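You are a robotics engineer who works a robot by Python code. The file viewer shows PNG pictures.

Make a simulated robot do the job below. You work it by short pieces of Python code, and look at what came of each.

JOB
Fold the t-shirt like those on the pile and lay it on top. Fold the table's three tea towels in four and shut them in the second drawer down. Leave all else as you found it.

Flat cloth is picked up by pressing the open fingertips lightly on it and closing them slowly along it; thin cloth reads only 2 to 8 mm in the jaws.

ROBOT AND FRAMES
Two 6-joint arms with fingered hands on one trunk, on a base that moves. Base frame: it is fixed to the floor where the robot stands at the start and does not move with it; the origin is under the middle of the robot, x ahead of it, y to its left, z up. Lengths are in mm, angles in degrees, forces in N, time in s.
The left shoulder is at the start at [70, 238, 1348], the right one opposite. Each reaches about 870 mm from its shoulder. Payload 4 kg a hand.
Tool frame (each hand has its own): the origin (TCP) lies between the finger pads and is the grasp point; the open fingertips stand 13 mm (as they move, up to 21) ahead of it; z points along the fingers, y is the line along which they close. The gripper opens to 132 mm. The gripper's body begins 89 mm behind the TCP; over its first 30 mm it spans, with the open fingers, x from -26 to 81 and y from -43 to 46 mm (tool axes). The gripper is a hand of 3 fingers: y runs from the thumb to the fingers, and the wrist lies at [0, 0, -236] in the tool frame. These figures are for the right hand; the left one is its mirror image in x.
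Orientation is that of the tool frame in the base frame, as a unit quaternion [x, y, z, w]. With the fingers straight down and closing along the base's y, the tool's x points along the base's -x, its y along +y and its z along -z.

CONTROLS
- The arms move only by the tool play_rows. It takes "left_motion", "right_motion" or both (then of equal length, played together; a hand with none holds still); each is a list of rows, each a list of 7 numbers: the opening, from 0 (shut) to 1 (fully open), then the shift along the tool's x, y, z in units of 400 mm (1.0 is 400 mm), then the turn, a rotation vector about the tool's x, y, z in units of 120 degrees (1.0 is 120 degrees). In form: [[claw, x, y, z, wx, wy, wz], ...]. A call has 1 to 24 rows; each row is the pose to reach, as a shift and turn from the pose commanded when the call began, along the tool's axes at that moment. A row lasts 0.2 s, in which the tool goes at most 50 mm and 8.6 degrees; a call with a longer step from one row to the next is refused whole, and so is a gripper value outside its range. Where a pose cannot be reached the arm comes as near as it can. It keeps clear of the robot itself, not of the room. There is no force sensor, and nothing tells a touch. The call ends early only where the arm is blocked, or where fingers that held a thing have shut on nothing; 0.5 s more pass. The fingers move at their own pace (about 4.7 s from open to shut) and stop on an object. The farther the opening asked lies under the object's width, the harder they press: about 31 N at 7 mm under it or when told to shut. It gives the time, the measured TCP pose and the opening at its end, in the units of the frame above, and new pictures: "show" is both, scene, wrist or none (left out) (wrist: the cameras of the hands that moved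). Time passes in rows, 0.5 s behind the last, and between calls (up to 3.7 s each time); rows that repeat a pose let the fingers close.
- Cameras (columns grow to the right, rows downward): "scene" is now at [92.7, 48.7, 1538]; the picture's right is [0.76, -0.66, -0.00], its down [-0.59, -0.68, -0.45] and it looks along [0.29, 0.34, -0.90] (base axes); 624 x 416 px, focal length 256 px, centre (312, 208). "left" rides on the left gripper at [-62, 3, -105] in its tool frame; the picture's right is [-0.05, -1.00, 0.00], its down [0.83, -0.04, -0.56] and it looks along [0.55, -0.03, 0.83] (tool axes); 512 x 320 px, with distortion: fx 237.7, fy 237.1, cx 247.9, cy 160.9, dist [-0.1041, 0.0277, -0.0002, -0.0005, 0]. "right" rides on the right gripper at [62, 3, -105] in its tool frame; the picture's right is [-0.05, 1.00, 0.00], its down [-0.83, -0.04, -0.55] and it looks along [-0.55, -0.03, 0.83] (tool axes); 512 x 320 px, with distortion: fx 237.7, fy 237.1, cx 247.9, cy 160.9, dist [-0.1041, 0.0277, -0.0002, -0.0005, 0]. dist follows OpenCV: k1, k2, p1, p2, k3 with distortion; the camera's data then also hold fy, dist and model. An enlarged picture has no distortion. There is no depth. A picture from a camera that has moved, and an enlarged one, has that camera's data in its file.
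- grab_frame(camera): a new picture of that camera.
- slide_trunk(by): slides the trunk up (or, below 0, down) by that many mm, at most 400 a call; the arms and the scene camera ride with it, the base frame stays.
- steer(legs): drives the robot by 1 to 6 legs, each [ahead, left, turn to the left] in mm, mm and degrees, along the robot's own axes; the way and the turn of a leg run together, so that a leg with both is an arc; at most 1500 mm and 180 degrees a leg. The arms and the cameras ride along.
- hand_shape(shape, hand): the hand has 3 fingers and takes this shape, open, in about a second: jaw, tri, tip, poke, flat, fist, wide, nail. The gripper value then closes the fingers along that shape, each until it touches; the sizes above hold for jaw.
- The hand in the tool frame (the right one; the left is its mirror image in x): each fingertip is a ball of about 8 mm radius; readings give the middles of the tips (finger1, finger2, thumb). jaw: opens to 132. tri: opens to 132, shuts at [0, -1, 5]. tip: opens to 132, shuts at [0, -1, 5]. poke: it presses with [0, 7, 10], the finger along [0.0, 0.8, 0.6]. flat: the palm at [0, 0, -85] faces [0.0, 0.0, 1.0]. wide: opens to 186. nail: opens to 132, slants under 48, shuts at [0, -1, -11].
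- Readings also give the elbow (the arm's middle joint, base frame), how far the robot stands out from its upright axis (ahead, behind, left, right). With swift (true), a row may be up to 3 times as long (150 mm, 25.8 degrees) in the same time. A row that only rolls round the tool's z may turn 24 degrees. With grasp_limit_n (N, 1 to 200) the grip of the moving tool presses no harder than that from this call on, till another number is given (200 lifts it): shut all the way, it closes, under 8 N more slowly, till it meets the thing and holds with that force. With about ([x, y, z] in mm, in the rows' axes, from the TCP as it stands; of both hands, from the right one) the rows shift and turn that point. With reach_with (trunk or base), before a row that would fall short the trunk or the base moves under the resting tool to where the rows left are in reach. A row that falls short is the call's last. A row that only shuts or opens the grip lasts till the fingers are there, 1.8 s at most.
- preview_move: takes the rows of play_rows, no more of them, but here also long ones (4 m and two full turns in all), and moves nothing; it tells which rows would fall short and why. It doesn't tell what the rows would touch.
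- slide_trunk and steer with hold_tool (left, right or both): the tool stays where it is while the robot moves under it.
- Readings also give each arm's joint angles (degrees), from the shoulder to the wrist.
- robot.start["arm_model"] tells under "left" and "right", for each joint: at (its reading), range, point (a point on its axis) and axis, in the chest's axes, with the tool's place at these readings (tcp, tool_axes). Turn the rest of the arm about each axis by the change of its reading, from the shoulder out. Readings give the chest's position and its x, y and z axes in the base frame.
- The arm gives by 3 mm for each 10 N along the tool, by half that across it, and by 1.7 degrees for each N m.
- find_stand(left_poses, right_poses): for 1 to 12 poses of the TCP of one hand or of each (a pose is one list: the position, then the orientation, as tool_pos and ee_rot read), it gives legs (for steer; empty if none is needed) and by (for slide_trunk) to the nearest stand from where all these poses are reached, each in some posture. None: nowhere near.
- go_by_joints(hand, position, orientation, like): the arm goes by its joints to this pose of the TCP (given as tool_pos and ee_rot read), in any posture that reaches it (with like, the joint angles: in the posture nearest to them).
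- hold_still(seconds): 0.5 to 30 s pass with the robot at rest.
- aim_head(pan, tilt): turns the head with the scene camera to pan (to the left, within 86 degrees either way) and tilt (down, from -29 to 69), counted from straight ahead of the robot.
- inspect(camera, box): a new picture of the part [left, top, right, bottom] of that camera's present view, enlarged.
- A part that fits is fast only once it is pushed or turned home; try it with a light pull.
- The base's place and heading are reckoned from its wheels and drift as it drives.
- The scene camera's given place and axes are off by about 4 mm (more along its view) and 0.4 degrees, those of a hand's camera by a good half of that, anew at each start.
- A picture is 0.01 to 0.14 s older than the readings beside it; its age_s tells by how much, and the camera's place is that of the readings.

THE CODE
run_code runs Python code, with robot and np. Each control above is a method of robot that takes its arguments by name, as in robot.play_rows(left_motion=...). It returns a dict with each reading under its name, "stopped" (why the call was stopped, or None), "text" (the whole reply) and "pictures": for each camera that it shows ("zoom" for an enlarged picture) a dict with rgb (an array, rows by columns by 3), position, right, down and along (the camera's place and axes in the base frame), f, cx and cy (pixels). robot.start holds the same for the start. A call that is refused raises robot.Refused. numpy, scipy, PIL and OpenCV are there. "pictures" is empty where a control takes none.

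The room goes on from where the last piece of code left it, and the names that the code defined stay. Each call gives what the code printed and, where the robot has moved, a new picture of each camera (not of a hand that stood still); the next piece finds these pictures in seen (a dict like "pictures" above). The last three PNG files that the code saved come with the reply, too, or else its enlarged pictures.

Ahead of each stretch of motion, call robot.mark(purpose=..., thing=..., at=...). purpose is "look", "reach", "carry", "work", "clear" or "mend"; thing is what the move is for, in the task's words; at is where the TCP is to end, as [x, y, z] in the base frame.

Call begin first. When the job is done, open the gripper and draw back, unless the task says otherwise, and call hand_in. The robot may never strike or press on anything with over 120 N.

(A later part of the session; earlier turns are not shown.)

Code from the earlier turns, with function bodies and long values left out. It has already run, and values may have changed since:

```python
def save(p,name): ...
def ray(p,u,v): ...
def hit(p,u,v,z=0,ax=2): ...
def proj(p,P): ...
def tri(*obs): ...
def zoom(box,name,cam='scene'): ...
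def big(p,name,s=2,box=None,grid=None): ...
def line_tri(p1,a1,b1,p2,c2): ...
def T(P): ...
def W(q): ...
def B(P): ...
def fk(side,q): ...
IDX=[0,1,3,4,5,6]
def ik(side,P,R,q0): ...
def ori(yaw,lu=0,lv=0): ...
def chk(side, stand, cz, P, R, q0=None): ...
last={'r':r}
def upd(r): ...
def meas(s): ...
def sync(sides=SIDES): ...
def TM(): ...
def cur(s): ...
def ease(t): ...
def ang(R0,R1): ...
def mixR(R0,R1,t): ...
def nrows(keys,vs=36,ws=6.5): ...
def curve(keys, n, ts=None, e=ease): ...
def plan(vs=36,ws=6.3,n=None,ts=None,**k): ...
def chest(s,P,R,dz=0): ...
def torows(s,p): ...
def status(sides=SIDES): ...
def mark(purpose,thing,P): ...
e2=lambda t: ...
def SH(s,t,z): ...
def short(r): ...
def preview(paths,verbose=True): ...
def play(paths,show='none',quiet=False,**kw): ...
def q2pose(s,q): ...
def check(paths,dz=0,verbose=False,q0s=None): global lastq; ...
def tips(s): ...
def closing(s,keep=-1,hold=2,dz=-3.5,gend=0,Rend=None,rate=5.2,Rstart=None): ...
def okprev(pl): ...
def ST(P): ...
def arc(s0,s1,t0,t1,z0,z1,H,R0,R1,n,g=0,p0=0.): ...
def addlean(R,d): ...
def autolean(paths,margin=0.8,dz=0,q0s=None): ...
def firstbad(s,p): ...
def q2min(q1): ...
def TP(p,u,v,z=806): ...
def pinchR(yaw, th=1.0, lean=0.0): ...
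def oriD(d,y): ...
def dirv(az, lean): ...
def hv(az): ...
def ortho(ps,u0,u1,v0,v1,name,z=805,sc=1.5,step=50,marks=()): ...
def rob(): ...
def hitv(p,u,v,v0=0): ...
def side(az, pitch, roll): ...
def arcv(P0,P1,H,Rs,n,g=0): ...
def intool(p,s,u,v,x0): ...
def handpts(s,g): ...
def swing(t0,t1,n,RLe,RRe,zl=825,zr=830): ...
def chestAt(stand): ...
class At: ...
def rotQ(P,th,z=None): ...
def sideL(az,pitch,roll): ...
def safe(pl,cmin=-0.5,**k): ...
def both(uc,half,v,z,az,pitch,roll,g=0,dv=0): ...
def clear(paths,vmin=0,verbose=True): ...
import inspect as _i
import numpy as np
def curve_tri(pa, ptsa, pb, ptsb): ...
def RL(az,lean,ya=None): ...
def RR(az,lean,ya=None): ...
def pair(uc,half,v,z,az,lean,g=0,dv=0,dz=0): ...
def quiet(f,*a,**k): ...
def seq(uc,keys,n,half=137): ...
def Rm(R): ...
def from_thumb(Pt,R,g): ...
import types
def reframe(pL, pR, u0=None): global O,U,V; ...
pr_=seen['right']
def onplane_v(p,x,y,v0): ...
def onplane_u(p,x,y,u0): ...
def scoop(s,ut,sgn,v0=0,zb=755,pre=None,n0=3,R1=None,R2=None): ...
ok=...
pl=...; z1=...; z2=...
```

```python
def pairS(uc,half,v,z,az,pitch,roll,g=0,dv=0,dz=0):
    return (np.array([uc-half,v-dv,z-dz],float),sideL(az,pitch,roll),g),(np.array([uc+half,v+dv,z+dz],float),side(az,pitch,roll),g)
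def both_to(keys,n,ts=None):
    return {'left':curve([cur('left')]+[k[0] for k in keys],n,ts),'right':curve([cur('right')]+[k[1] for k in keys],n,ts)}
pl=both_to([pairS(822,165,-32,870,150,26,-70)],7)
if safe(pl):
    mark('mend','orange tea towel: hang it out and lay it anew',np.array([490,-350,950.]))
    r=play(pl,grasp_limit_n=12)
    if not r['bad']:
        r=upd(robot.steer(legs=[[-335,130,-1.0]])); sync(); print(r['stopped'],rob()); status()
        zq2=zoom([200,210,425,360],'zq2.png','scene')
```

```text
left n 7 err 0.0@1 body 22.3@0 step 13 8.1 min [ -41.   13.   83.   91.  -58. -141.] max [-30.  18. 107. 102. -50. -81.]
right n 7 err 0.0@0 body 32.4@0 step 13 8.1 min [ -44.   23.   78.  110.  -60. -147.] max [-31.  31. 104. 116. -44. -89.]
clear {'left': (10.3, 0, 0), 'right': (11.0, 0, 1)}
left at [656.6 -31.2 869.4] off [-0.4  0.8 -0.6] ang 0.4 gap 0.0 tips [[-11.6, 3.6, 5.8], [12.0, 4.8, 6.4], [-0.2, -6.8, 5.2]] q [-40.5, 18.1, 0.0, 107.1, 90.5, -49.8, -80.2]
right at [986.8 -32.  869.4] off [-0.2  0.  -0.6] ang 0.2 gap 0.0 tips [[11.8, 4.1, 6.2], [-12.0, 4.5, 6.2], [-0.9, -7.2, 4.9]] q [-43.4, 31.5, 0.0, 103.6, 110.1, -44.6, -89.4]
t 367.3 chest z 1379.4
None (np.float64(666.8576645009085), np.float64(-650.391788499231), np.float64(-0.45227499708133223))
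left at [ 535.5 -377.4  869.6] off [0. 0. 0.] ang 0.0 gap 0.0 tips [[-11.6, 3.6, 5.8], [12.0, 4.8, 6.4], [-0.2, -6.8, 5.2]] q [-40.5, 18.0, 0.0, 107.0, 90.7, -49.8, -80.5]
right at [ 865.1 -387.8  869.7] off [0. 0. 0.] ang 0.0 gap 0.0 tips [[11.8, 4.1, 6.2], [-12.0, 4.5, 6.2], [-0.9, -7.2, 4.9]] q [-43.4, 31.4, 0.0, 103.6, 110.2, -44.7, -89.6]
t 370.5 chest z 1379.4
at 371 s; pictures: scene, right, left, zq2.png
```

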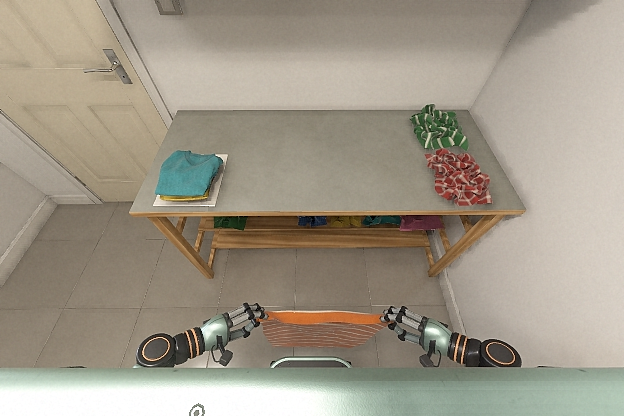

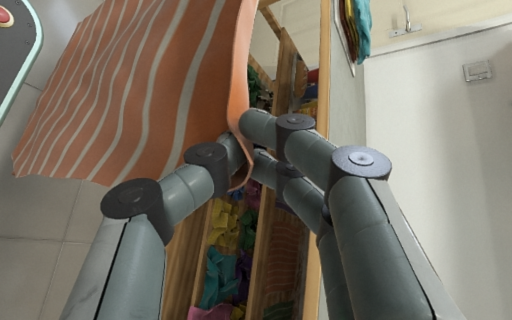

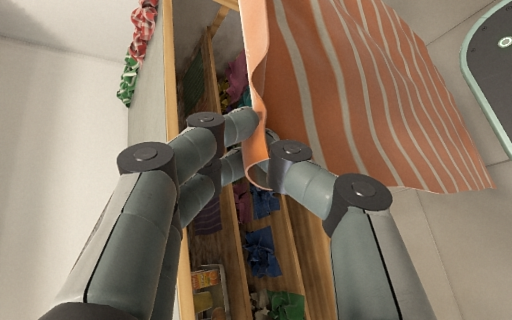

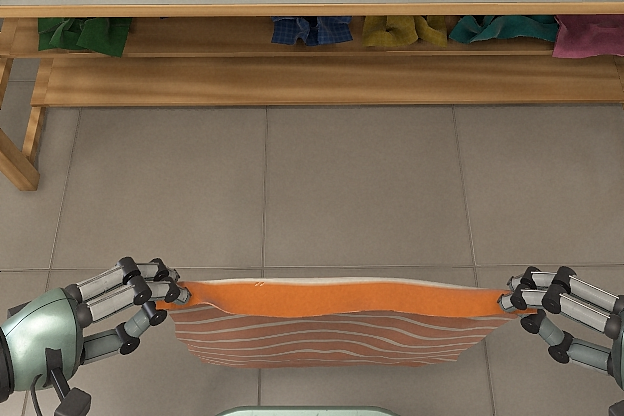

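```python
vb=rob()[1]
pl=both_to([pairS(658,165,vb+430,950,145,32,-35)],8)
with At((660,-258,0,1379)):
    k0=pairS(658,165,172,950,145,32,-35); k1=pairS(658,165,410,945,128,32,-35); k2=pairS(658,165,250,1050,135,30,-50); k3=pairS(658,165,-8,822,140,32,-85)
    p2={'left':curve([k0[0],k1[0],k2[0],k3[0]],30),'right':curve([k0[1],k1[1],k2[1],k3[1]],30)}
    ok2=check(p2); clear(p2)
if ok2 and safe(pl):
    r=play(pl,grasp_limit_n=12)
    if not r['bad']:
        r=upd(robot.steer(legs=[[-258-vb,0,0.4]])); sync(); print(r['stopped'],rob()); status()
        pl=both_to([k1],11)
        if safe(pl):
            r=play(pl,grasp_limit_n=12)
            zq2=zoom([200,170,425,350],'zq2.png','scene')
            ortho(zq2,400,950,-100,450,'o.png',z=804,sc=1.5)
```

```text
left n 30 err 0.0@7 body 16.7@9 step 43 3.5 min [-47.   7.  74.  52. -61. -99.] max [ 18.  35. 131.  93. -35.   4.]
right n 30 err 0.0@7 body 16.0@9 step 43 3.5 min [-47.   7.  75.  51. -62. -99.] max [ 18.  33. 131.  92. -36.   4.]
clear {'left': (6.2, 29, 2), 'right': (6.2, 29, 2)}
left n 8 err 0.0@6 body 28.1@0 step 28 6.0 min [-39.  19. 108.  73. -53. -74.] max [-20.  26. 113.  90. -48.  -6.]
right n 8 err 0.0@7 body 30.2@7 step 29 5.8 min [-42.  21. 105.  68. -57. -82.] max [-18.  31. 113. 107. -44.  -6.]
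clear {'left': (243.5, 7, 0), 'right': (243.5, 7, 1)}
left at [ 493.4 -219.   949.7] off [ 0.4  1.4 -0.3] ang 0.1 gap 0.0 tips [[-11.6, 3.6, 5.8], [12.0, 4.8, 6.4], [0.0, -6.1, 4.3]] q [-20.1, 26.3, 0.0, 112.8, 72.4, -53.0, -6.2]
right at [ 822.6 -219.3  949.1] off [-0.4  1.1 -0.9] ang 0.2 gap 0.0 tips [[11.8, 4.1, 6.2], [-12.0, 4.5, 6.2], [-0.9, -7.2, 4.9]] q [-18.2, 21.1, 0.0, 112.7, 68.1, -57.0, -6.4]
t 376.3 chest z 1379.4
None (np.float64(665.3448713904213), np.float64(-256.18295874397944), np.float64(-0.3522749970813379))
left at [495.8 173.9 949. ] off [0. 0. 0.] ang 0.0 gap 0.0 tips [[-11.6, 3.6, 5.8], [12.0, 4.8, 6.4], [0.0, -6.1, 4.3]] q [-20.0, 26.3, 0.0, 112.8, 72.4, -53.1, -6.0]
right at [825.4 174.4 948.6] off [0. 0. 0.] ang 0.0 gap 0.0 tips [[11.8, 4.1, 6.2], [-12.0, 4.5, 6.2], [-0.3, -5.9, 5.1]] q [-18.2, 21.1, 0.0, 112.7, 68.1, -57.1, -6.5]
t 379.5 chest z 1379.4
left n 11 err 0.0@4 body 18.2@10 step 27 1.9 min [-18.   9.  76.  52. -56.  -5.] max [ 17.  25. 111.  71. -51.   0.]
right n 11 err 0.0@3 body 14.2@10 step 27 1.9 min [-16.   5.  75.  49. -59.  -6.] max [ 18.  20. 111.  66. -51.   0.]
clear {'left': (128.1, 10, 0), 'right': (128.1, 10, 1)}
left at [493.4 408.4 945.7] off [ 0.4 -1.6  0.7] ang 0.2 gap 0.0 tips [[-11.6, 3.6, 5.8], [12.0, 4.8, 6.4], [0.1, -7.2, 5.7]] q [16.3, 8.8, 0.0, 76.7, 52.3, -51.3, 0.6]
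right at [823.4 408.3 945.7] off [ 0.4 -1.7  0.7] ang 0.2 gap 0.0 tips [[11.8, 4.1, 6.2], [-12.0, 4.5, 6.2], [-0.3, -5.9, 5.1]] q [17.2, 5.0, 0.0, 76.3, 48.2, -51.7, 0.6]
t 383.8 chest z 1379.4
at 385 s; pictures: scene, right, left, zq2.png, o.png
```

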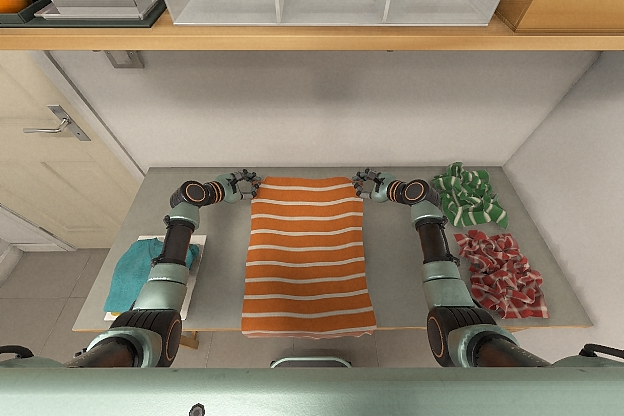

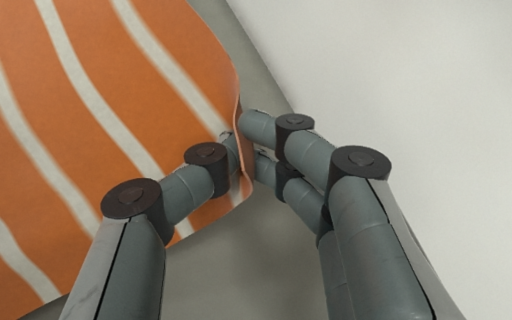

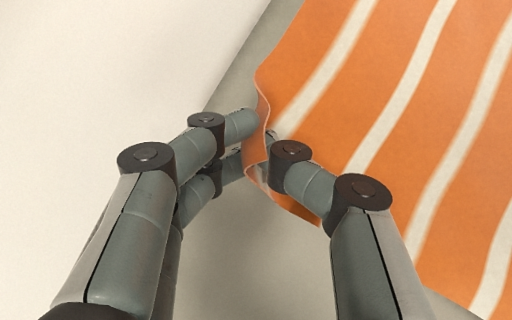

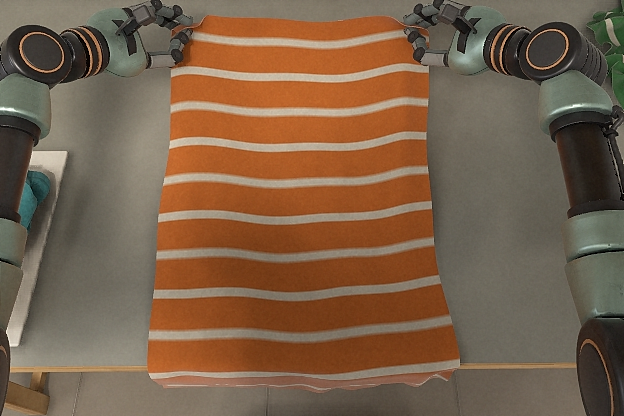

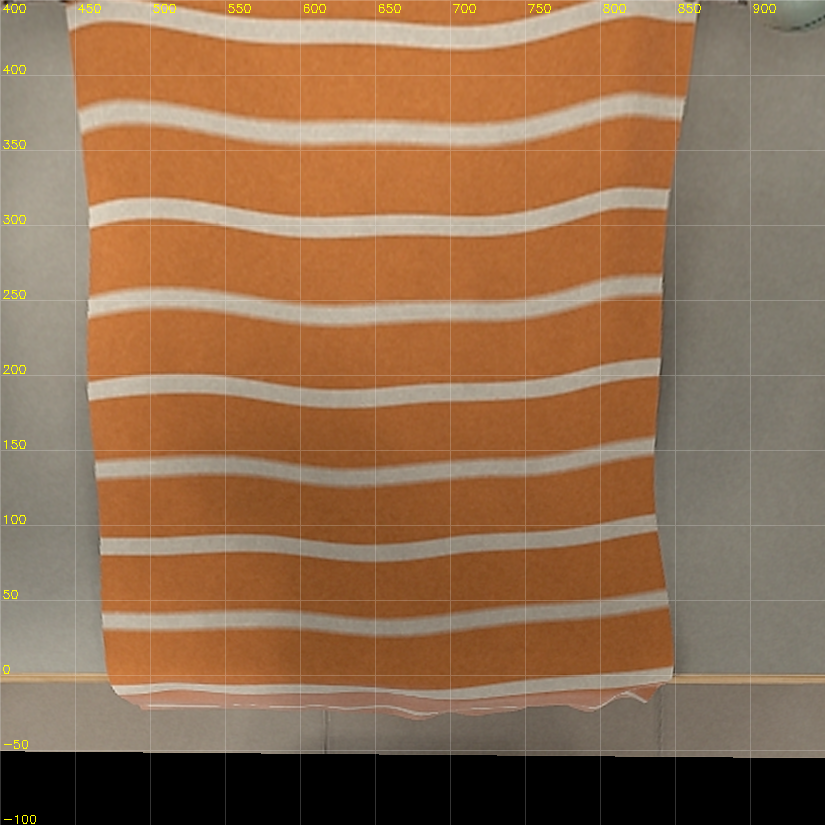

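```python
k1=pairS(658,165,470,945,125,31,-35,dv=-7)
pl=both_to([k1],5)
if safe(pl):
    r=play(pl,grasp_limit_n=12)
    zq2=zoom([200,170,425,350],'zq2.png','scene')
    ortho(zq2,400,950,-100,450,'o.png',z=804,sc=1.5)
```

```text
left n 5 err 0.0@0 body 17.7@1 step 17 0.8 min [ 19.   6.  56.  52. -50.  -5.] max [ 30.   8.  73.  54. -45.  -0.]
right n 5 err 0.0@2 body 13.9@1 step 13 0.8 min [ 19.   3.  61.  49. -51.  -3.] max [ 27.   5.  73.  49. -45.  -0.]
clear {'left': (117.2, 4, 'shelf/wall', 1), 'right': (128.2, 4, 1)}
left at [493.2 475.9 945.7] off [ 0.2 -1.1  0.7] ang 0.1 gap 0.0 tips [[-11.6, 3.6, 5.8], [12.0, 4.8, 6.4], [0.1, -7.2, 5.7]] q [28.9, 6.5, 0.0, 58.1, 53.2, -45.5, -4.4]
right at [822.7 461.5 945.3] off [-0.3 -1.5  0.3] ang 0.2 gap 0.0 tips [[11.8, 4.1, 6.2], [-12.0, 4.5, 6.2], [-0.3, -5.9, 5.1]] q [26.4, 3.3, 0.0, 62.3, 48.7, -45.8, -1.9]
t 390.8 chest z 1379.4
at 392 s; pictures: scene, right, left, zq2.png, o.png
```

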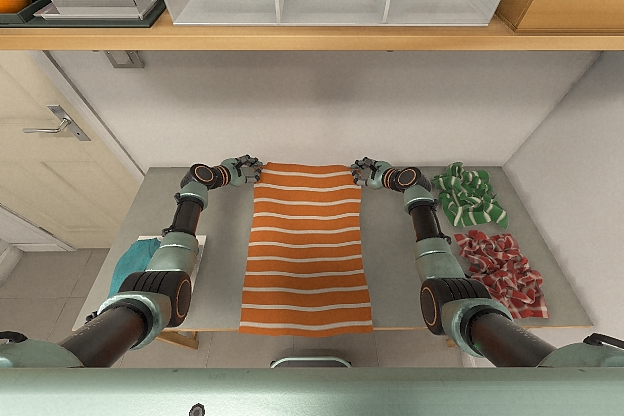

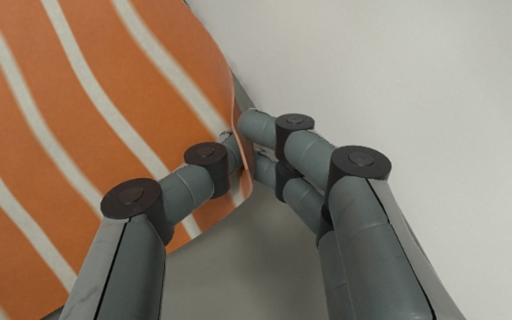

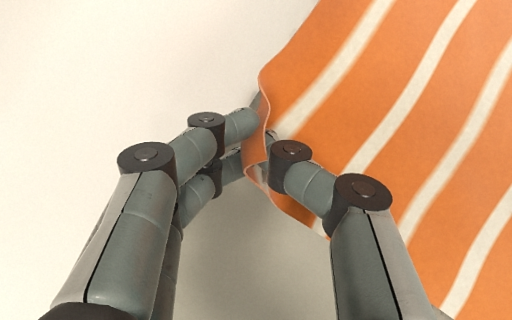

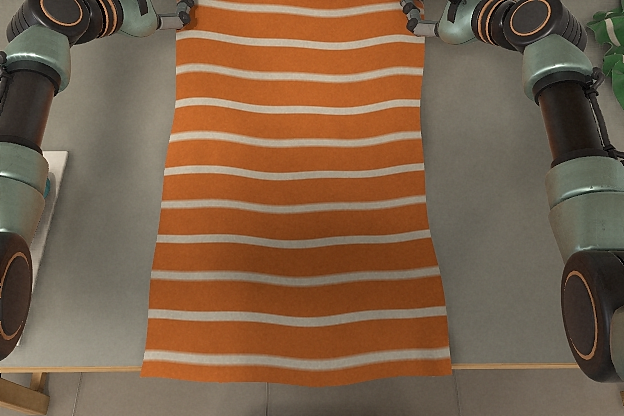

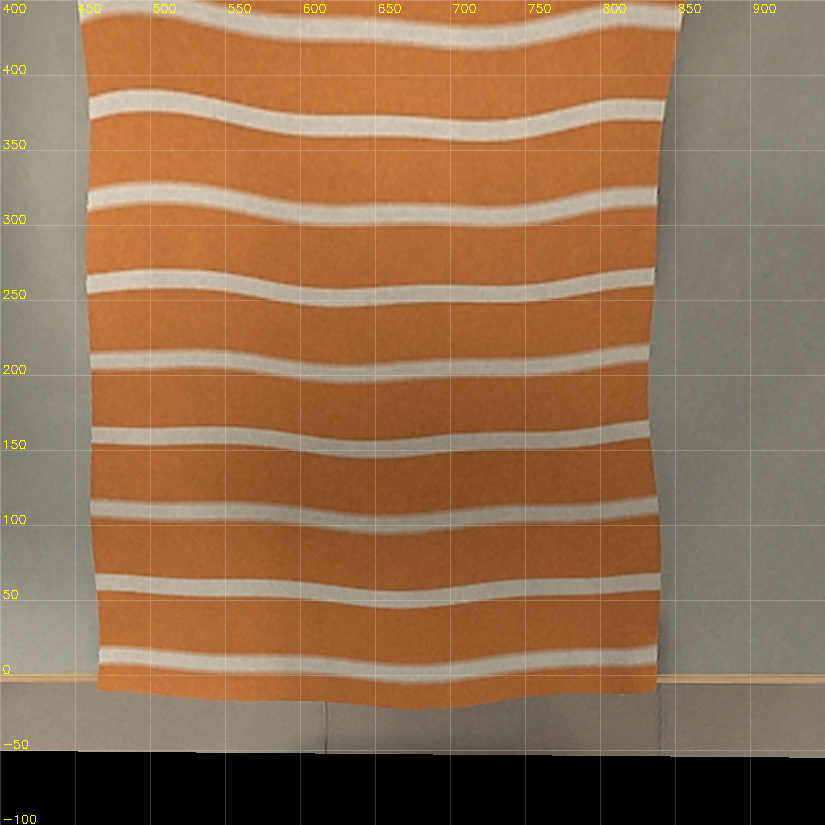

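```python
za=zoom([340,305,394,341],'za.png','scene'); zb=zoom([225,305,279,341],'zb.png','scene')
ortho(za,780,880,-40,40,'o.png',z=804,sc=8,step=10)
```

```text
at 397 s; pictures: za.png, zb.png, o.png
```

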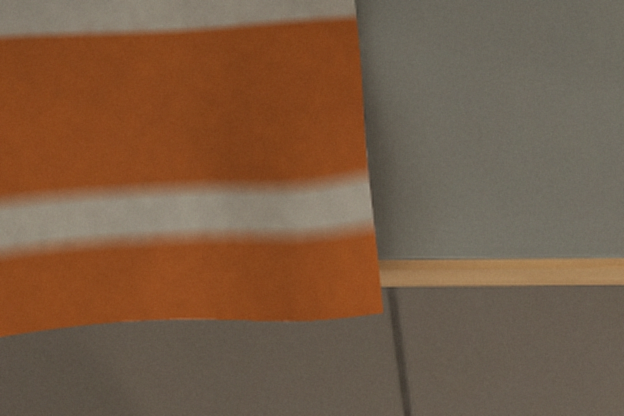

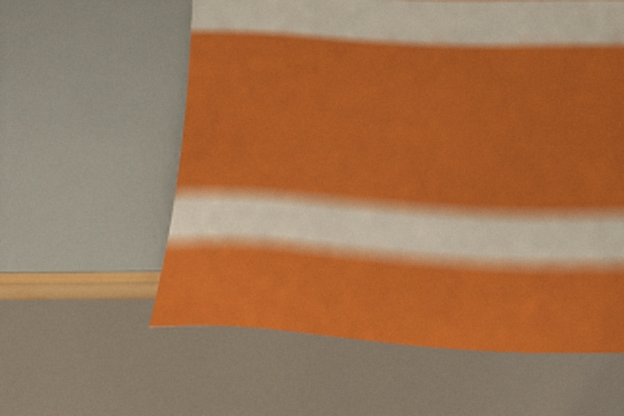

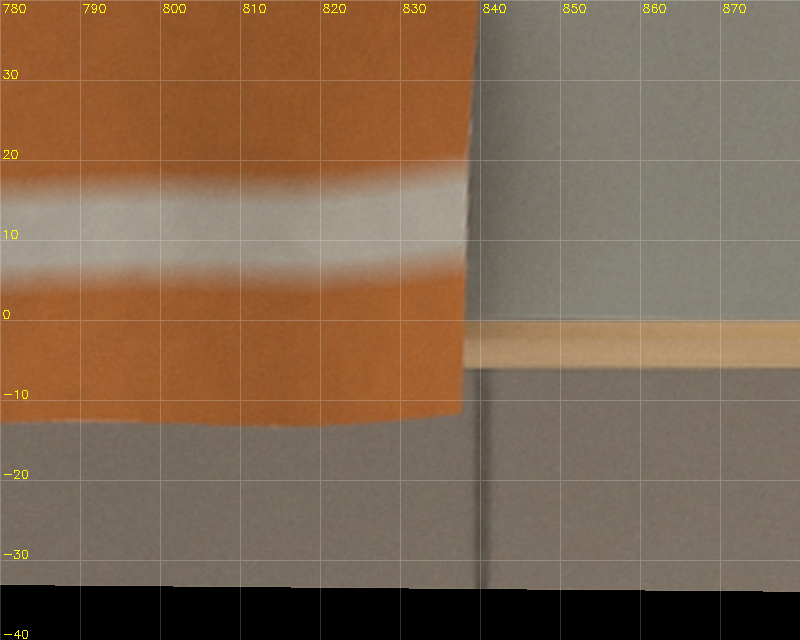

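```python
ks=[pairS(655,166,375,1020,129,31,-40,dv=-4),pairS(653,166,272,1048,133,31,-50),pairS(652,166,180,960,136,31,-62),pairS(651,166,82,862,139,32,-78),pairS(651,166,20,826,140,33,-86)]
pl=both_to(ks,22)
print([np.round(x[0]).tolist() for x in pl['left']])
if safe(pl):
    mark('work','orange tea towel: first fold',ks[-1][1][0])
    r=play(pl,grasp_limit_n=12)
    zq2=zoom([215,225,405,350],'zq2.png','scene')
    ortho(zq2,400,950,-60,330,'o.png',z=808,sc=1.8)
```

```text
[[492.0, 466.0, 956.0], [492.0, 453.0, 970.0], [491.0, 437.0, 984.0], [490.0, 418.0, 998.0], [490.0, 397.0, 1011.0], [489.0, 373.0, 1022.0], [488.0, 345.0, 1033.0], [488.0, 314.0, 1042.0], [487.0, 283.0, 1047.0], [487.0, 257.0, 1044.0], [487.0, 233.0, 1025.0], [486.0, 210.0, 997.0], [486.0, 188.0, 968.0], [486.0, 166.0, 945.0], [486.0, 145.0, 923.0], [485.0, 125.0, 901.0], [485.0, 105.0, 881.0], [485.0, 86.0, 865.0], [485.0, 67.0, 852.0], [485.0, 49.0, 841.0], [485.0, 33.0, 833.0], [485.0, 20.0, 826.0]]
left n 22 err 0.0@12 body 18.6@1 step 36 3.9 min [-43.   7.  63.  50. -61. -94.] max [ 27.  28. 121.  92. -37.   7.]
right n 22 err 0.0@21 body 14.0@2 step 36 3.8 min [-41.   4.  67.  45. -65. -91.] max [ 25.  16. 121.  81. -41.   7.]
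clear {'left': (6.7, 21, 2), 'right': (6.7, 21, 2)}
left at [485.6  17.7 826.5] off [ 0.6 -2.3  0.5] ang 0.3 gap 0.0 tips [[-10.8, 2.7, 5.8], [12.0, 4.8, 6.4], [0.2, -6.2, 4.3]] q [-42.8, 20.3, 0.0, 103.3, 91.2, -37.2, -94.2]
right at [817.1  16.8 827.2] off [ 0.1 -3.2  1.2] ang 0.2 gap 0.0 tips [[12.2, 3.3, 5.8], [-12.4, 5.6, 7.2], [-0.3, -5.9, 5.1]] q [-41.7, 13.6, 0.0, 104.6, 81.7, -40.5, -91.1]
t 406.1 chest z 1379.4
at 406 s; pictures: scene, right, left, zq2.png, o.png
```

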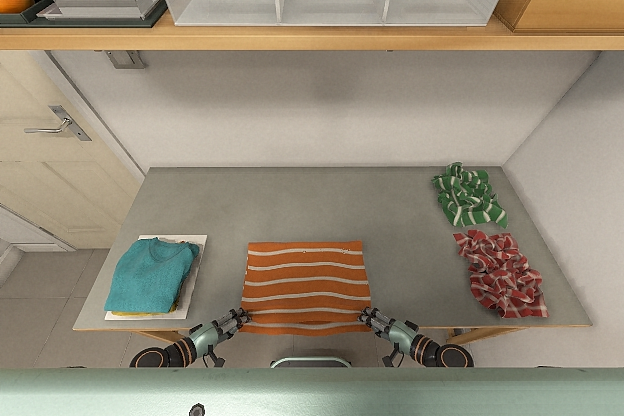

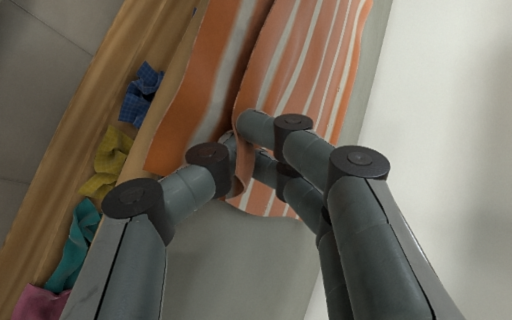

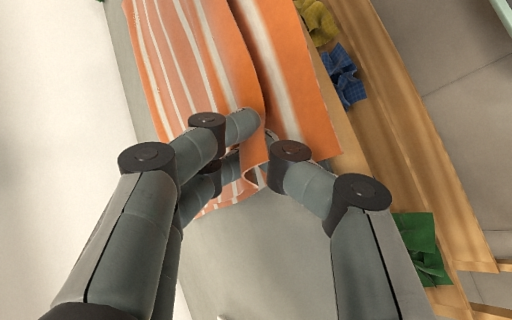

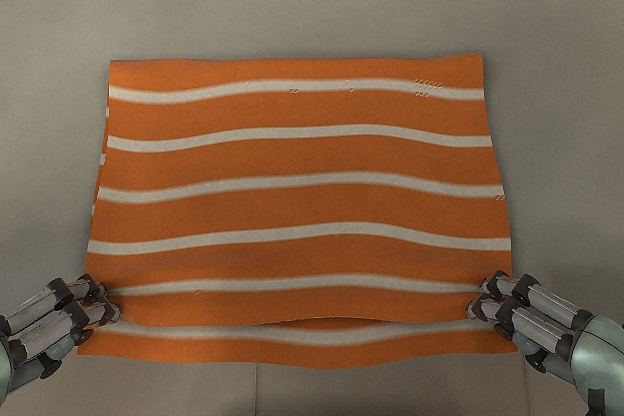

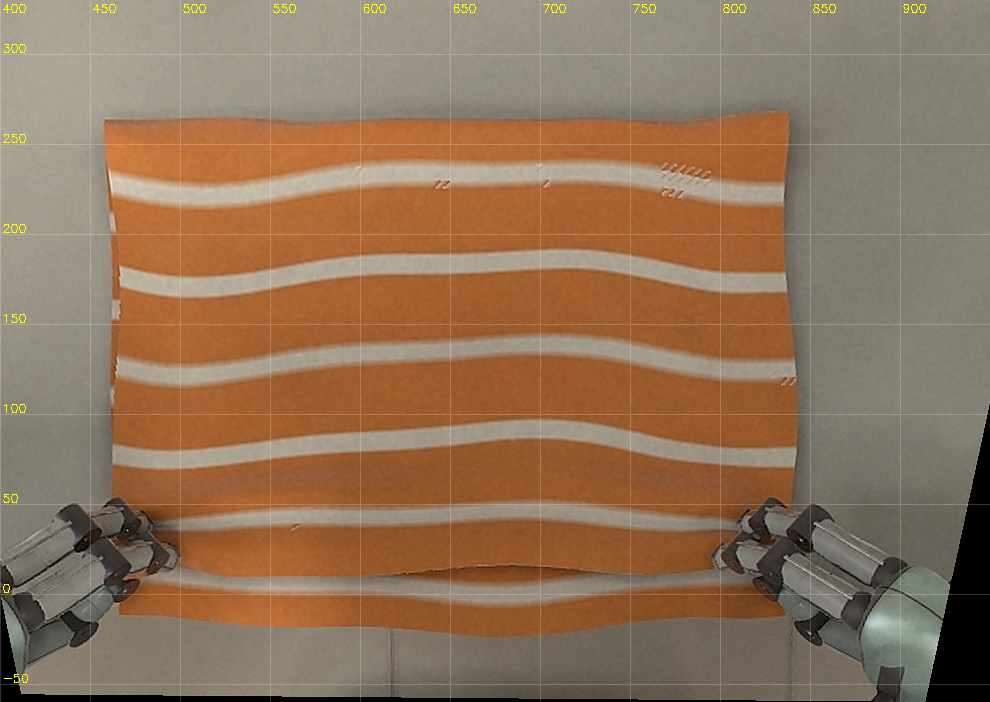

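```python
k=pairS(651,166,3,823,140,33,-88)
pl=both_to([k],3)
for half,z,g,v in [(166,824,5,2),(168,826,11,1),(174,828,16,-1),(186,830,22,-5),(202,836,27,-12),(220,850,32,-22)]:
    a,b=pairS(651,half,v,z,140,33,-88,g); pl['left'].append(a); pl['right'].append(b)
if safe(pl):
    r=play({s:pl[s][:3] for s in pl},quiet=True)
    mark('clear','orange tea towel',pl['right'][-1][0])
    r=play({s:pl[s][3:] for s in pl})
    zq2=zoom([215,225,405,350],'zq2.png','scene')
    ortho(zq2,400,950,-60,330,'o.png',z=808,sc=1.8)
```

```text
left n 9 err 0.0@3 body 29.5@2 step 25 0.8 min [ -53.   20.  103.   92.  -37. -110.] max [-43.  35. 106. 116. -31. -95.]
right n 9 err 0.0@4 body 22.3@0 step 25 0.8 min [ -51.   13.  104.   82.  -41. -101.] max [-42.  28. 109. 101. -33. -92.]
clear {'left': (2.3, 4, 2), 'right': (2.3, 4, 2)}
left at [431.4 -24.4 850.6] off [ 0.4 -2.4  0.6] ang 0.1 gap 33.6 tips [[-11.8, 23.3, 4.7], [12.3, 24.1, 6.0], [-0.6, -24.7, 4.2]] q [-53.3, 35.4, 0.0, 106.4, 116.6, -30.6, -110.6]
right at [871.3 -24.1 850.5] off [ 0.3 -2.1  0.5] ang 0.2 gap 32.0 tips [[12.1, 24.1, 5.0], [-12.3, 23.4, 5.0], [-0.2, -25.3, 4.1]] q [-51.3, 28.4, 0.0, 108.7, 101.6, -33.1, -101.1]
t 409.6 chest z 1379.4
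at 410 s; pictures: scene, right, left, zq2.png, o.png
```

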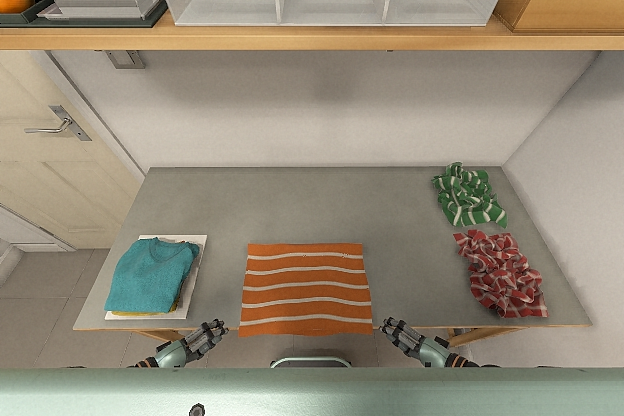

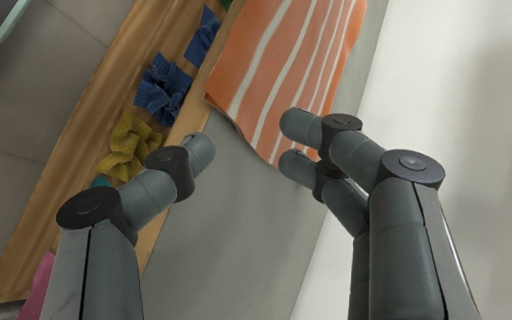

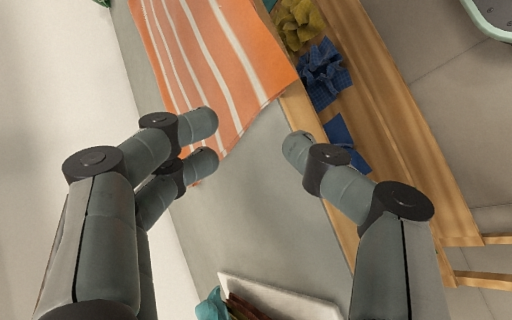

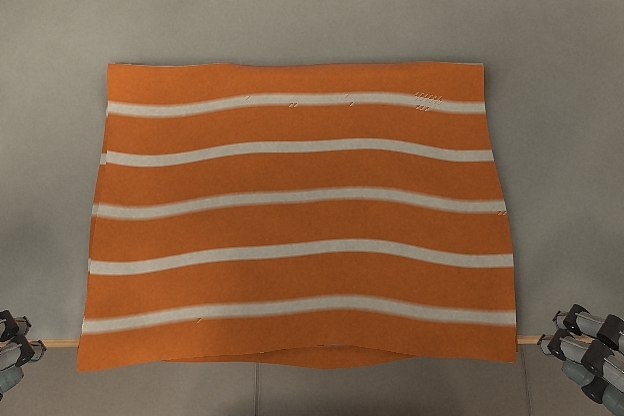

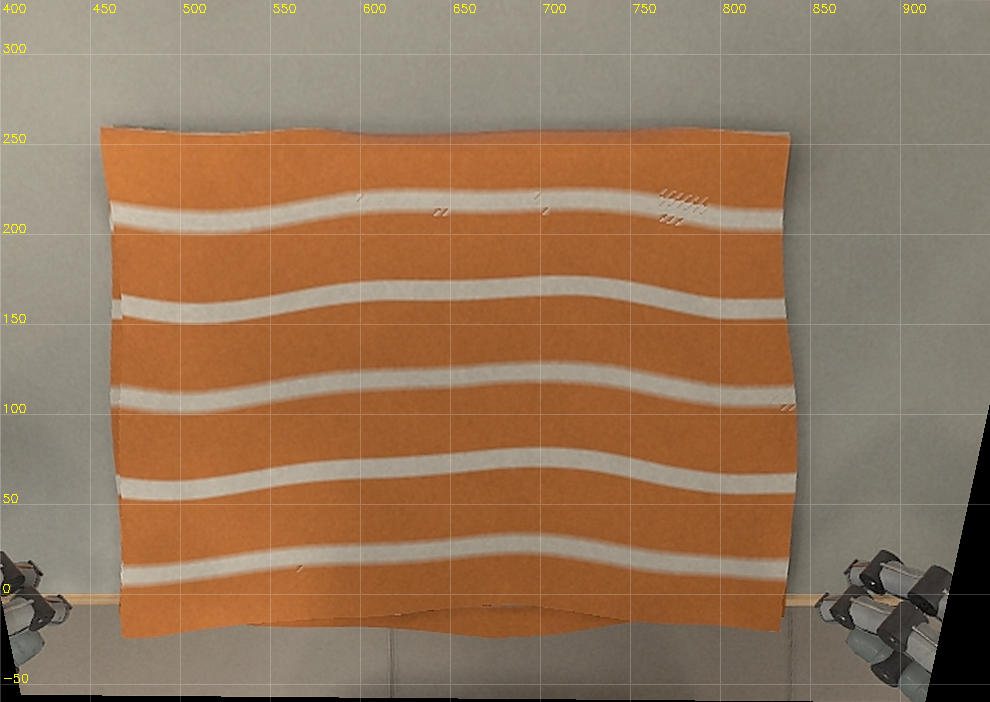

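```python
import time
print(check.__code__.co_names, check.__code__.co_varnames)
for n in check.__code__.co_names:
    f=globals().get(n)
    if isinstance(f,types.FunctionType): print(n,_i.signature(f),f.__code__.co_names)
print(At, [x for x in dir(At) if not x.startswith('__')])
t=time.time(); quiet(check,{'left':pl['left']}); print(time.time()-t)
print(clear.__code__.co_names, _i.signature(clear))
```

```text
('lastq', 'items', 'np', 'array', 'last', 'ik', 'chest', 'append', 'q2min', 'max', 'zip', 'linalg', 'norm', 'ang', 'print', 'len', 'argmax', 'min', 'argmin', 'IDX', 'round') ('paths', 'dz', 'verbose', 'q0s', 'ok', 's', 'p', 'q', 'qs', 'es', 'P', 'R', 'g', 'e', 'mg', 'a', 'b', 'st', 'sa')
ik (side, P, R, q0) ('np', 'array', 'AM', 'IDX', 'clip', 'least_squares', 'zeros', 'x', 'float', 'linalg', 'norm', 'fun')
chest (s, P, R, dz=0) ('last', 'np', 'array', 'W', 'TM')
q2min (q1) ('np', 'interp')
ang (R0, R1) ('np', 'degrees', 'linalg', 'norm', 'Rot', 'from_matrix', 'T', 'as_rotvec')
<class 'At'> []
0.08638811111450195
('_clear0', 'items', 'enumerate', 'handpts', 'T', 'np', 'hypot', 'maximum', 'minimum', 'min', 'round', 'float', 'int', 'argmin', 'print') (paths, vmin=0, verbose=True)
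at 410 s; pictures: none, as the robot has not moved
```

```python
from scipy.spatial.transform import Rotation as Rot
def Rr_(az,pitch,phi):
    a,p=np.radians(az),np.radians(pitch)
    z=np.array([np.cos(a)*np.cos(p),np.sin(a)*np.cos(p),-np.sin(p)])
    y=np.array([np.cos(a)*np.sin(p),np.sin(a)*np.sin(p),np.cos(p)])
    y=Rot.from_rotvec(z*np.radians(phi)).apply(y)
    return np.stack([np.cross(y,z),y,z],1)
print(np.round(Rr_(155,12,-20),2)); print(np.round(side(155,12,-110),2))
print(IDX, [ (j['range']) for j in robot.start['arm_model']['right']['joints']] if 'joints' in robot.start['arm_model']['right'] else robot.start['arm_model']['right'].keys())
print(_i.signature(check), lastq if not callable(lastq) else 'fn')
P_,R_=chest('left',cur('left')[0],cur('left')[1]); print(P_)
print(ik('left',P_,R_,np.array(last['left_joint angles'])))
print([q2min(x) for x in (-60,-30,0,30,60,90)])
```

```text
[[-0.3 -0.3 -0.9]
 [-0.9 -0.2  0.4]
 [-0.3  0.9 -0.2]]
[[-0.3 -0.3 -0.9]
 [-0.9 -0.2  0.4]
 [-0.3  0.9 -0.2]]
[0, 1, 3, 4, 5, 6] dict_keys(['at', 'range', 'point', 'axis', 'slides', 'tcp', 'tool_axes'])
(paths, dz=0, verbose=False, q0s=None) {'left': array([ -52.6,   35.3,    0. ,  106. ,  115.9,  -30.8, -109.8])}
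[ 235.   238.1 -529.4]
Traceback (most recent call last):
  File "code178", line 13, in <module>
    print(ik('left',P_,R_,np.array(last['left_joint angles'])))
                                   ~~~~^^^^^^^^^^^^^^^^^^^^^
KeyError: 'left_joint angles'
at 410 s; pictures: none, as the robot has not moved
```

```python
print([k for k in last.keys() if 'joint' in k]); print(robot.start['arm_model']['right']['range'],robot.start['arm_model']['left']['range'])
q0=lastq['left']; print(ik('left',P_,R_,q0)); print([round(float(q2min(x)),1) for x in (-60,-30,0,30,60,90)])
def feas(s,poses,q0):
    q=np.array(q0,float); worst=1e9; qs=[]
    rg=np.array(robot.start['arm_model'][s]['range'],float)
    for P,R,g in poses:
        Pc,Rc=chest(s,P,R); q,e=ik(s,Pc,Rc,q)[:2]
        if e>1: return -10-e,qs
        m=min(q[1]-q2min(q[0]), min(min(q[i]-rg[i][0],rg[i][1]-q[i]) for i in (0,3,4,5,6)), (q[3]-15)*0.6)
        worst=min(worst,m); qs.append(q.copy())
    return worst,qs
```

```text
[]
[[-66.0, 170.0], [-23.0, 147.0], [0.0, 0.0], [2.0, 144.0], [-164.0, 164.0], [-115.0, 115.0], [-172.0, 172.0]] [[-66.0, 170.0], [-23.0, 147.0], [0.0, 0.0], [2.0, 144.0], [-164.0, 164.0], [-115.0, 115.0], [-172.0, 172.0]]
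(array([ -52.6,   35.3,    0. ,  106. ,  115.9,  -30.8, -109.8]), 2.7922413547515295e-13)
[-9.0, -9.2, -9.3, -12.6, -20.1, -22.0]
at 410 s; pictures: none, as the robot has not moved
```

```python
def seeds(s): 
    return [np.array([0,10,0,90,a,-50,b],float) for a,b in ((0,0),(60,-100),(-60,100),(60,60),(-60,-60),(100,-150),(-100,150))]
def best1(s,P,R):
    b=(-99,None)
    for q in seeds(s):
        w,qs=feas(s,[(np.array(P,float),R,0)],q)
        if w>b[0] and qs and qs[0][5]<0: b=(w,qs[0])
        if b[0]>3: break
    return b
def fmt(b): return '  -  ' if b[1] is None else '%4.0f'%b[0]+('(%4.0f)'%b[1][6])
t=time.time()
for hd,vb,cz in [(-45,-200,1330),(-60,-170,1330)]:
    print('==',hd,vb,cz)
    for ub in (250,330,410,490,570):
        with At((ub,vb,hd,cz)):
            o=[fmt(best1('right',(820,-14,803),Rr_(100,22,0))),fmt(best1('right',(820,-14,803),Rr_(100,22,180))),
               fmt(best1('right',(650,0,975),Rr_(100,20,-90))),
               fmt(best1('right',(478,0,826),Rr_(100,25,-160))),fmt(best1('right',(478,0,826),Rr_(100,25,20))),'|',
               fmt(best1('left',(825,232,815),Rr_(-90,60,90))),fmt(best1('left',(650,235,975),Rr_(-70,45,120))),fmt(best1('left',(475,232,830),Rr_(-45,30,170)))]
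            print(ub,*o)
print(time.time()-t)
```

```text
== -45 -200 1330
250   23(-107)   23(  73)   19(-153)   -1( 102)   -1( -78) |   -     11( 136)   23(  89)
330   30(-101)   30(  79)   14(-155)   -     -   |   -     -     26(  87)
410   25( -99)   25(  81)   -5(-171)   -     -   |   -     -     28(  82)
490   17(-100)   17(  80)   -     -     -   |   -     -     31(  74)
570    6(-105)    6(  75)   -     -     -   |    8( 139)    2( 150)   32(  62)
== -60 -170 1330
250   12(-113)   12(  67)   13(-159)   -6(  98)   -6( -82) |   -      5( 152)   40(  92)
330   18(-102)   18(  78)    3(-164)   -     -   |   -      4( 158)   41(  84)
410   15( -99)   15(  81)   -     -     -   |    7( 146)   11( 161)   27(  70)
490    9(-100)    9(  80)   -     -     -   |   11( 151)   16( 156)   13(  52)
570    1(-105)    1(  75)   -     -     -   |    7( 153)   -      4(  38)
5.942835092544556
at 410 s; pictures: none, as the robot has not moved
```

```python
def Lposes(ps,azs,du):
    return [((825,232,815),Rr_(azs,ps,90),0),((800,233,860),Rr_(azs+8,ps-5,100),0),((765,234,897),Rr_(azs+18,ps-12,115),0),
            ((520+du,233,860),Rr_(-52,35,150),0),((475+du,232,830),Rr_(-45,30,170),0)]
def Rposes(azs,aze,du,f0=180):
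    return [((818,-12,800),Rr_(azs,22,f0),0),((795,-8,855),Rr_(azs+5,22,f0-50),0),((765,-3,897),Rr_((azs+aze)/2,22,f0-95),0),
            ((520+du,0,860),Rr_(aze,24,f0-135),0),((478+du,0,826),Rr_(aze,27,f0-160),0)]
def tryp(s,poses):
    b=best1(s,poses[0][0],poses[0][1])
    if b[1] is None: return -99
    return feas(s,[(np.array(P,float),R,g) for P,R,g in poses],b[1])[0]
res=[]
for hd in (-45,-52,-60):
  for vb in (-190,-230):
    for cz in (1280,1379):
      for ub in (400,440,480):
        with At((ub,vb,hd,cz)):
            l=[round(tryp('left',Lposes(ps_,az_,200))) for ps_,az_ in ((50,-90),(60,-90),(70,-90))]
            rr=[round(tryp('right',Rposes(a1,a2,200))) for a1,a2 in ((90,110),(90,125))]
            if max(l)>0: print(hd,vb,cz,ub,l,rr)
```

```text
-52 -190 1280 400 [-99, -99, 1] [5, 8]
-52 -190 1379 480 [-99, -99, 8] [-3, 0]
-52 -230 1379 480 [-99, -99, 2] [-7, -4]
-60 -190 1280 400 [-99, 4, 1] [-4, -1]
-60 -190 1280 440 [3, 2, 0] [-10, -7]
-60 -190 1280 480 [1, 0, -15] [-18, -13]
-60 -190 1379 440 [-99, -99, 12] [-3, -2]
-60 -190 1379 480 [-99, 13, 12] [-7, -6]
-60 -230 1280 400 [-99, -99, 3] [-10, -7]
-60 -230 1280 440 [-99, 4, 1] [-19, -13]
-60 -230 1280 480 [1, 1, 0] [-17, -26]
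-60 -230 1379 440 [-99, -99, 2] [-8, -6]
-60 -230 1379 480 [-99, -32, 12] [-12, -10]
at 410 s; pictures: none, as the robot has not moved
```

```python
def flipL(th,lean0=0,yaw=0):
    # left hand: y=-u, pointing down, leaned toward me by lean0, then turned th about -v (tip swings to +u)
    R=Rr_(-90,90-lean0,90)
    R=Rot.from_rotvec([0,0,np.radians(yaw)]).as_matrix()@R
    return Rot.from_rotvec([0,-np.radians(th),0]).as_matrix()@R
print(np.round(flipL(0),2),np.round(flipL(65),2))
def Lposes(l0,du,yaw=0):
    return [((825,232,815),flipL(0,l0,yaw),0),((800,233,860),flipL(12,l0,yaw),0),((765,234,897),flipL(28,l0,yaw),0),
            ((520+du,233,860),flipL(50,l0,yaw),0),((475+du,232,830),flipL(62,l0,yaw),0)]
for hd in (-35,-45,-55):
  for vb in (-190,-240):
    for cz in (1300,1379):
      for ub in (400,450,500,550):
        with At((ub,vb,hd,cz)):
            l=[round(tryp('left',Lposes(l0,200))) for l0 in (0,10)]
            if max(l)>0:
                rr=[round(tryp('right',Rposes(a1,a2,200))) for a1,a2 in ((90,110),(90,125),(100,135))]
                print(hd,vb,cz,ub,l,rr)
```

```text
[[ 0. -1.  0.]
 [-1. -0. -0.]
 [ 0.  0. -1.]] [[ 0.  -0.4  0.9]
 [-1.  -0.  -0. ]
 [ 0.  -0.9 -0.4]]
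-45 -240 1300 450 [-4, 2] [-5, 1, 2]
-45 -240 1300 500 [-3, 3] [-12, -8, -6]
-45 -240 1300 550 [-4, 3] [-17, -22, -14]
-45 -240 1379 500 [-2, 4] [-7, -3, -2]
-45 -240 1379 550 [-1, 5] [-14, -10, -8]
-55 -190 1300 400 [-3, 4] [2, 5, 5]
-55 -190 1300 450 [-2, 4] [-6, -2, -2]
-55 -190 1300 500 [-2, 4] [-14, -10, -9]
-55 -190 1300 550 [1, 5] [-15, -23, -20]
-55 -190 1379 450 [0, 5] [-1, 1, 1]
-55 -190 1379 500 [0, 5] [-7, -4, -4]
-55 -190 1379 550 [2, 7] [-13, -10, -9]
-55 -240 1300 400 [5, 9] [-6, -2, -2]
-55 -240 1300 450 [5, 11] [-13, -9, -8]
-55 -240 1300 500 [5, 10] [-13, -20, -14]
-55 -240 1300 550 [8, 7] [-17, -17, -16]
-55 -240 1379 450 [6, 10] [-7, -4, -4]
-55 -240 1379 500 [6, 12] [-13, -10, -9]
-55 -240 1379 550 [8, 13] [-14, -15, -11]
at 410 s; pictures: none, as the robot has not moved
```

```python
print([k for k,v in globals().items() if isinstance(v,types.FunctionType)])
def leg_to(u,v,hd,frm=None):
    u0,v0,h0=rob() if frm is None else frm
    a=np.radians(h0); f=np.array([-np.sin(a),np.cos(a)]); l=np.array([-np.cos(a),-np.sin(a)])
    d=np.array([u-u0,v-v0]); x=np.array([d@f,d@l]); th=np.radians(hd-h0)
    if abs(th)<1e-4: return [x[0],x[1],0]
    Vm=np.array([[np.sin(th),-(1-np.cos(th))],[1-np.cos(th),np.sin(th)]])/th
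    y=np.linalg.solve(Vm,x); return [float(y[0]),float(y[1]),float(hd-h0)]
def rel_pose(pose,frm,to):
    # pose in table frame when robot stands at frm -> table pose when it stands at to (same arm posture)
    P,R,g=pose; Rz=Rot.from_rotvec([0,0,np.radians(to[2]-frm[2])]).as_matrix()
    Q=Rz@(np.array(P,float)-np.array([frm[0],frm[1],0]))+np.array([to[0],to[1],0])
    return (Q,Rz@R,g)
print(leg_to(405,-192,-55))
S2=(405,-192,-55)
preL=(np.array([822,231,905.]),flipL(-4,8),33); preR=(np.array([815,-75,850.]),Rr_(92,24,180),40)
tl=rel_pose((preL[0]+[0,0,79],preL[1],preL[2]),S2,rob()); tr=rel_pose((preR[0]+[0,0,79],preR[1],preR[2]),S2,rob())
print(tl[0],tr[0],ang(cur('left')[1],tl[1]),ang(cur('right')[1],tr[1]))
with At((405,-192,-55,1300)):
    print(best1('left',preL[0],preL[1]),best1('right',preR[0],preR[1]))
print(lastq)
```

```text
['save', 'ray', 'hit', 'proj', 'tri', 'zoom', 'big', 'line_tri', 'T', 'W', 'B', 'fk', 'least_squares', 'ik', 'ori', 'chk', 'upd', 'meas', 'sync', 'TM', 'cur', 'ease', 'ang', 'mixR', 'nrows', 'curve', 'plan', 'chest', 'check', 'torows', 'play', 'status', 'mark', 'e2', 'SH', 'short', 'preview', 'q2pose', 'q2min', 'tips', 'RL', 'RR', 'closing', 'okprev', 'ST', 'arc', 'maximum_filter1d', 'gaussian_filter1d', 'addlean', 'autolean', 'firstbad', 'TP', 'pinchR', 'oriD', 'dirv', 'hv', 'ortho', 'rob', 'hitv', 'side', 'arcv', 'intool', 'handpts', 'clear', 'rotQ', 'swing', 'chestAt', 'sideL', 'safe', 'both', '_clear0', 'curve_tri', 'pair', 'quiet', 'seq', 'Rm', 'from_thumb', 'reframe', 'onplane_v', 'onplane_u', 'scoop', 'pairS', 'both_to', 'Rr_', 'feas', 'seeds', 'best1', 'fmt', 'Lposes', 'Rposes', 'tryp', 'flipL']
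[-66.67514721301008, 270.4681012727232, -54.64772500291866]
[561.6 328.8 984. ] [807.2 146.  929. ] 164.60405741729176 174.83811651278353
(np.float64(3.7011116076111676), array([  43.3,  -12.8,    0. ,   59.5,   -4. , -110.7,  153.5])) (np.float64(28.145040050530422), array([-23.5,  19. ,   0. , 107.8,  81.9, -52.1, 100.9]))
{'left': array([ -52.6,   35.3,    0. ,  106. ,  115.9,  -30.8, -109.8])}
at 410 s; pictures: none, as the robot has not moved
```

```python
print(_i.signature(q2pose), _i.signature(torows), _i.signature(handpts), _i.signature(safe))
def flipL(th,lean0=0,yaw=0):
    R=Rr_(-90,90-lean0,-90)
    R=Rot.from_rotvec([0,0,np.radians(yaw)]).as_matrix()@R
    return Rot.from_rotvec([0,-np.radians(th),0]).as_matrix()@R
print(np.round(flipL(0),2))
preL=(np.array([822,231,905.]),flipL(4,9),33); preR=(np.array([815,-75,850.]),Rr_(92,24,180),40)
with At((405,-192,-55,1300)):
    bl=best1('left',preL[0],preL[1]); br=best1('right',preR[0],preR[1]); print(bl,br)
    print([round(tryp('left',Lposes(l0,190))) for l0 in (5,10,15)],[round(tryp('right',Rposes(a1,a2,190))) for a1,a2 in ((90,110),(90,120),(85,125))])
qL0=np.array([-53.3,35.4,0,106.4,116.6,-30.6,-110.6]); qR0=np.array([-51.3,28.4,0,108.7,101.6,-33.1,-101.1])
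print(q2pose('left',qL0)[0], q2pose('left',bl[1])[0])
```

```text
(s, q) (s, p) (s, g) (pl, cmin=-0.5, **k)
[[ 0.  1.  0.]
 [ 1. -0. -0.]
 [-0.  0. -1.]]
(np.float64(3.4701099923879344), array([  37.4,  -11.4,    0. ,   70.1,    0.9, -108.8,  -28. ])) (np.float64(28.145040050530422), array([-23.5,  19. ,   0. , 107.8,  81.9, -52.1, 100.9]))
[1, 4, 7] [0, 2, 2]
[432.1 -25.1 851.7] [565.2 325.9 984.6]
at 410 s; pictures: none, as the robot has not moved
```

```python
S2=(400,-192,-55)
with At((400,-192,-55,1300)):
    bl=best1('left',preL[0],preL[1]); br=best1('right',preR[0],preR[1])
def jpath(s,q0,q1,n,g0,g1,lift=0):
    out=[]
    for i in range(1,n+1):
        t=i/n; t=0.8*t+0.2*(3*t*t-2*t**3)
        P,R=q2pose(s,np.array(q0)*(1-t)+np.array(q1)*t)[:2]
        out.append((np.array(P)+np.array([0,0,lift*np.sin(np.pi*t**0.6)]),R,g0*(1-t)+g1*t))
    return out
pl={'left':jpath('left',qL0,bl[1],24,32,33,lift=30),'right':jpath('right',qR0,br[1],24,32,40,lift=20)}
print([np.round(x[0]).tolist() for x in pl['left'][::3]]); print([np.round(x[0]).tolist() for x in pl['right'][::3]])
check(pl); clear(pl)
```

```text
[[438.0, -13.0, 861.0], [459.0, 28.0, 863.0], [482.0, 75.0, 855.0], [505.0, 127.0, 846.0], [525.0, 181.0, 846.0], [543.0, 234.0, 862.0], [556.0, 280.0, 896.0], [564.0, 314.0, 946.0]]
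[[870.0, -19.0, 861.0], [862.0, 2.0, 876.0], [854.0, 25.0, 888.0], [846.0, 49.0, 897.0], [837.0, 72.0, 905.0], [830.0, 95.0, 912.0], [823.0, 116.0, 918.0], [816.0, 135.0, 925.0]]
left n 24 err 0.0@11 body 3.6@23 step 21 4.0 min [ -52.  -12.   68.    1. -108. -107.] max [ 38.  36. 108. 114. -31. -28.]
right n 24 err 0.0@14 body 28.6@23 step 9 8.0 min [-51.  19. 107.  82. -52. -93.] max [-23.  30. 113. 101. -33. 101.]
clear {'left': (13.8, 10, 2), 'right': (37.3, 0, 2)}
at 410 s; pictures: none, as the robot has not moved
```

```python
pl={'left':jpath('left',qL0,bl[1],24,32,33,lift=85),'right':jpath('right',qR0,br[1],24,32,40,lift=20)}
if safe(pl):
    mark('reach','orange tea towel, right-hand corners for the second fold',np.array([820,-10,803.]))
    r=play(pl)
    if not r['bad']:
        r=upd(robot.steer(legs=[leg_to(*S2)])); sync(); print(r['stopped'],rob())
        r=upd(robot.slide_trunk(by=-79)); sync(); status()
```

```text
left n 24 err 0.0@7 body 3.6@23 step 20 4.0 min [ -55.  -12.   68.    1. -108. -106.] max [ 38.  43. 116. 117. -27. -28.]
right n 24 err 0.0@14 body 28.6@23 step 9 8.0 min [-51.  19. 107.  82. -52. -93.] max [-23.  30. 113. 101. -33. 101.]
clear {'left': (53.5, 0, 2), 'right': (37.3, 0, 2)}
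left at [569.2 328.  985.4] off [ 1.1 -2.   0.8] ang 0.1 gap 34.0 tips [[-11.8, 23.3, 4.7], [12.3, 24.1, 6.0], [-0.6, -24.7, 4.2]] q [37.4, -11.8, 0.0, 70.6, 0.6, -109.2, -27.9]
right at [813.3 144.8 930. ] off [ 0.4 -1.4  0.4] ang 0.4 gap 38.4 tips [[12.1, 27.2, 5.2], [-12.1, 27.3, 4.2], [-0.5, -28.5, 3.5]] q [-23.8, 19.7, 0.0, 108.0, 83.1, -51.5, 100.5]
t 416.0 chest z 1379.4
None (np.float64(400.44592215874104), np.float64(-195.55683651971268), np.float64(-54.05227499708133))
left at [816.5 231.3 907. ] off [0. 0. 0.] ang 0.0 gap 34.0 tips [[-11.8, 23.3, 4.7], [12.3, 24.1, 6.0], [-0.6, -24.7, 4.2]] q [37.5, -11.7, 0.0, 70.5, 0.8, -109.2, -27.9]
right at [813.1 -75.1 850.8] off [0. 0. 0.] ang 0.0 gap 38.4 tips [[12.1, 27.2, 5.2], [-12.1, 27.3, 4.2], [-0.5, -28.5, 3.5]] q [-23.8, 19.8, 0.0, 108.0, 83.1, -51.4, 100.4]
t 420.5 chest z 1300.0
at 420 s; pictures: scene, right, left
```

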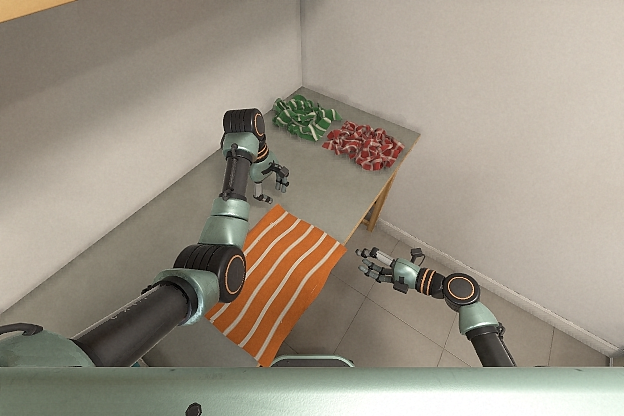

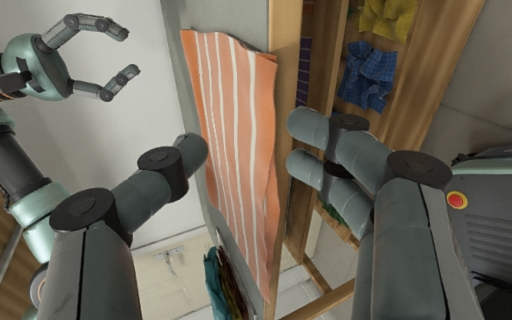

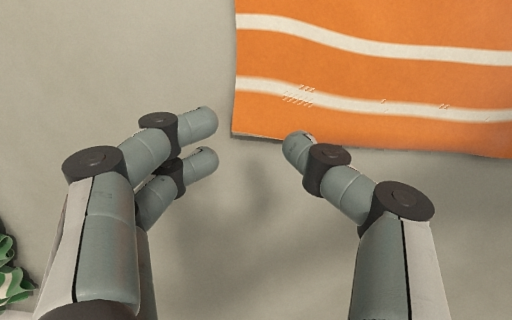

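```python
z1=zoom([215,15,311,95],'z1.png','right'); z2=zoom([190,70,318,160],'z2.png','left'); z3=zoom([255,190,375,270],'z3.png','scene')
```

```text
at 420 s; pictures: z1.png, z2.png, z3.png
```

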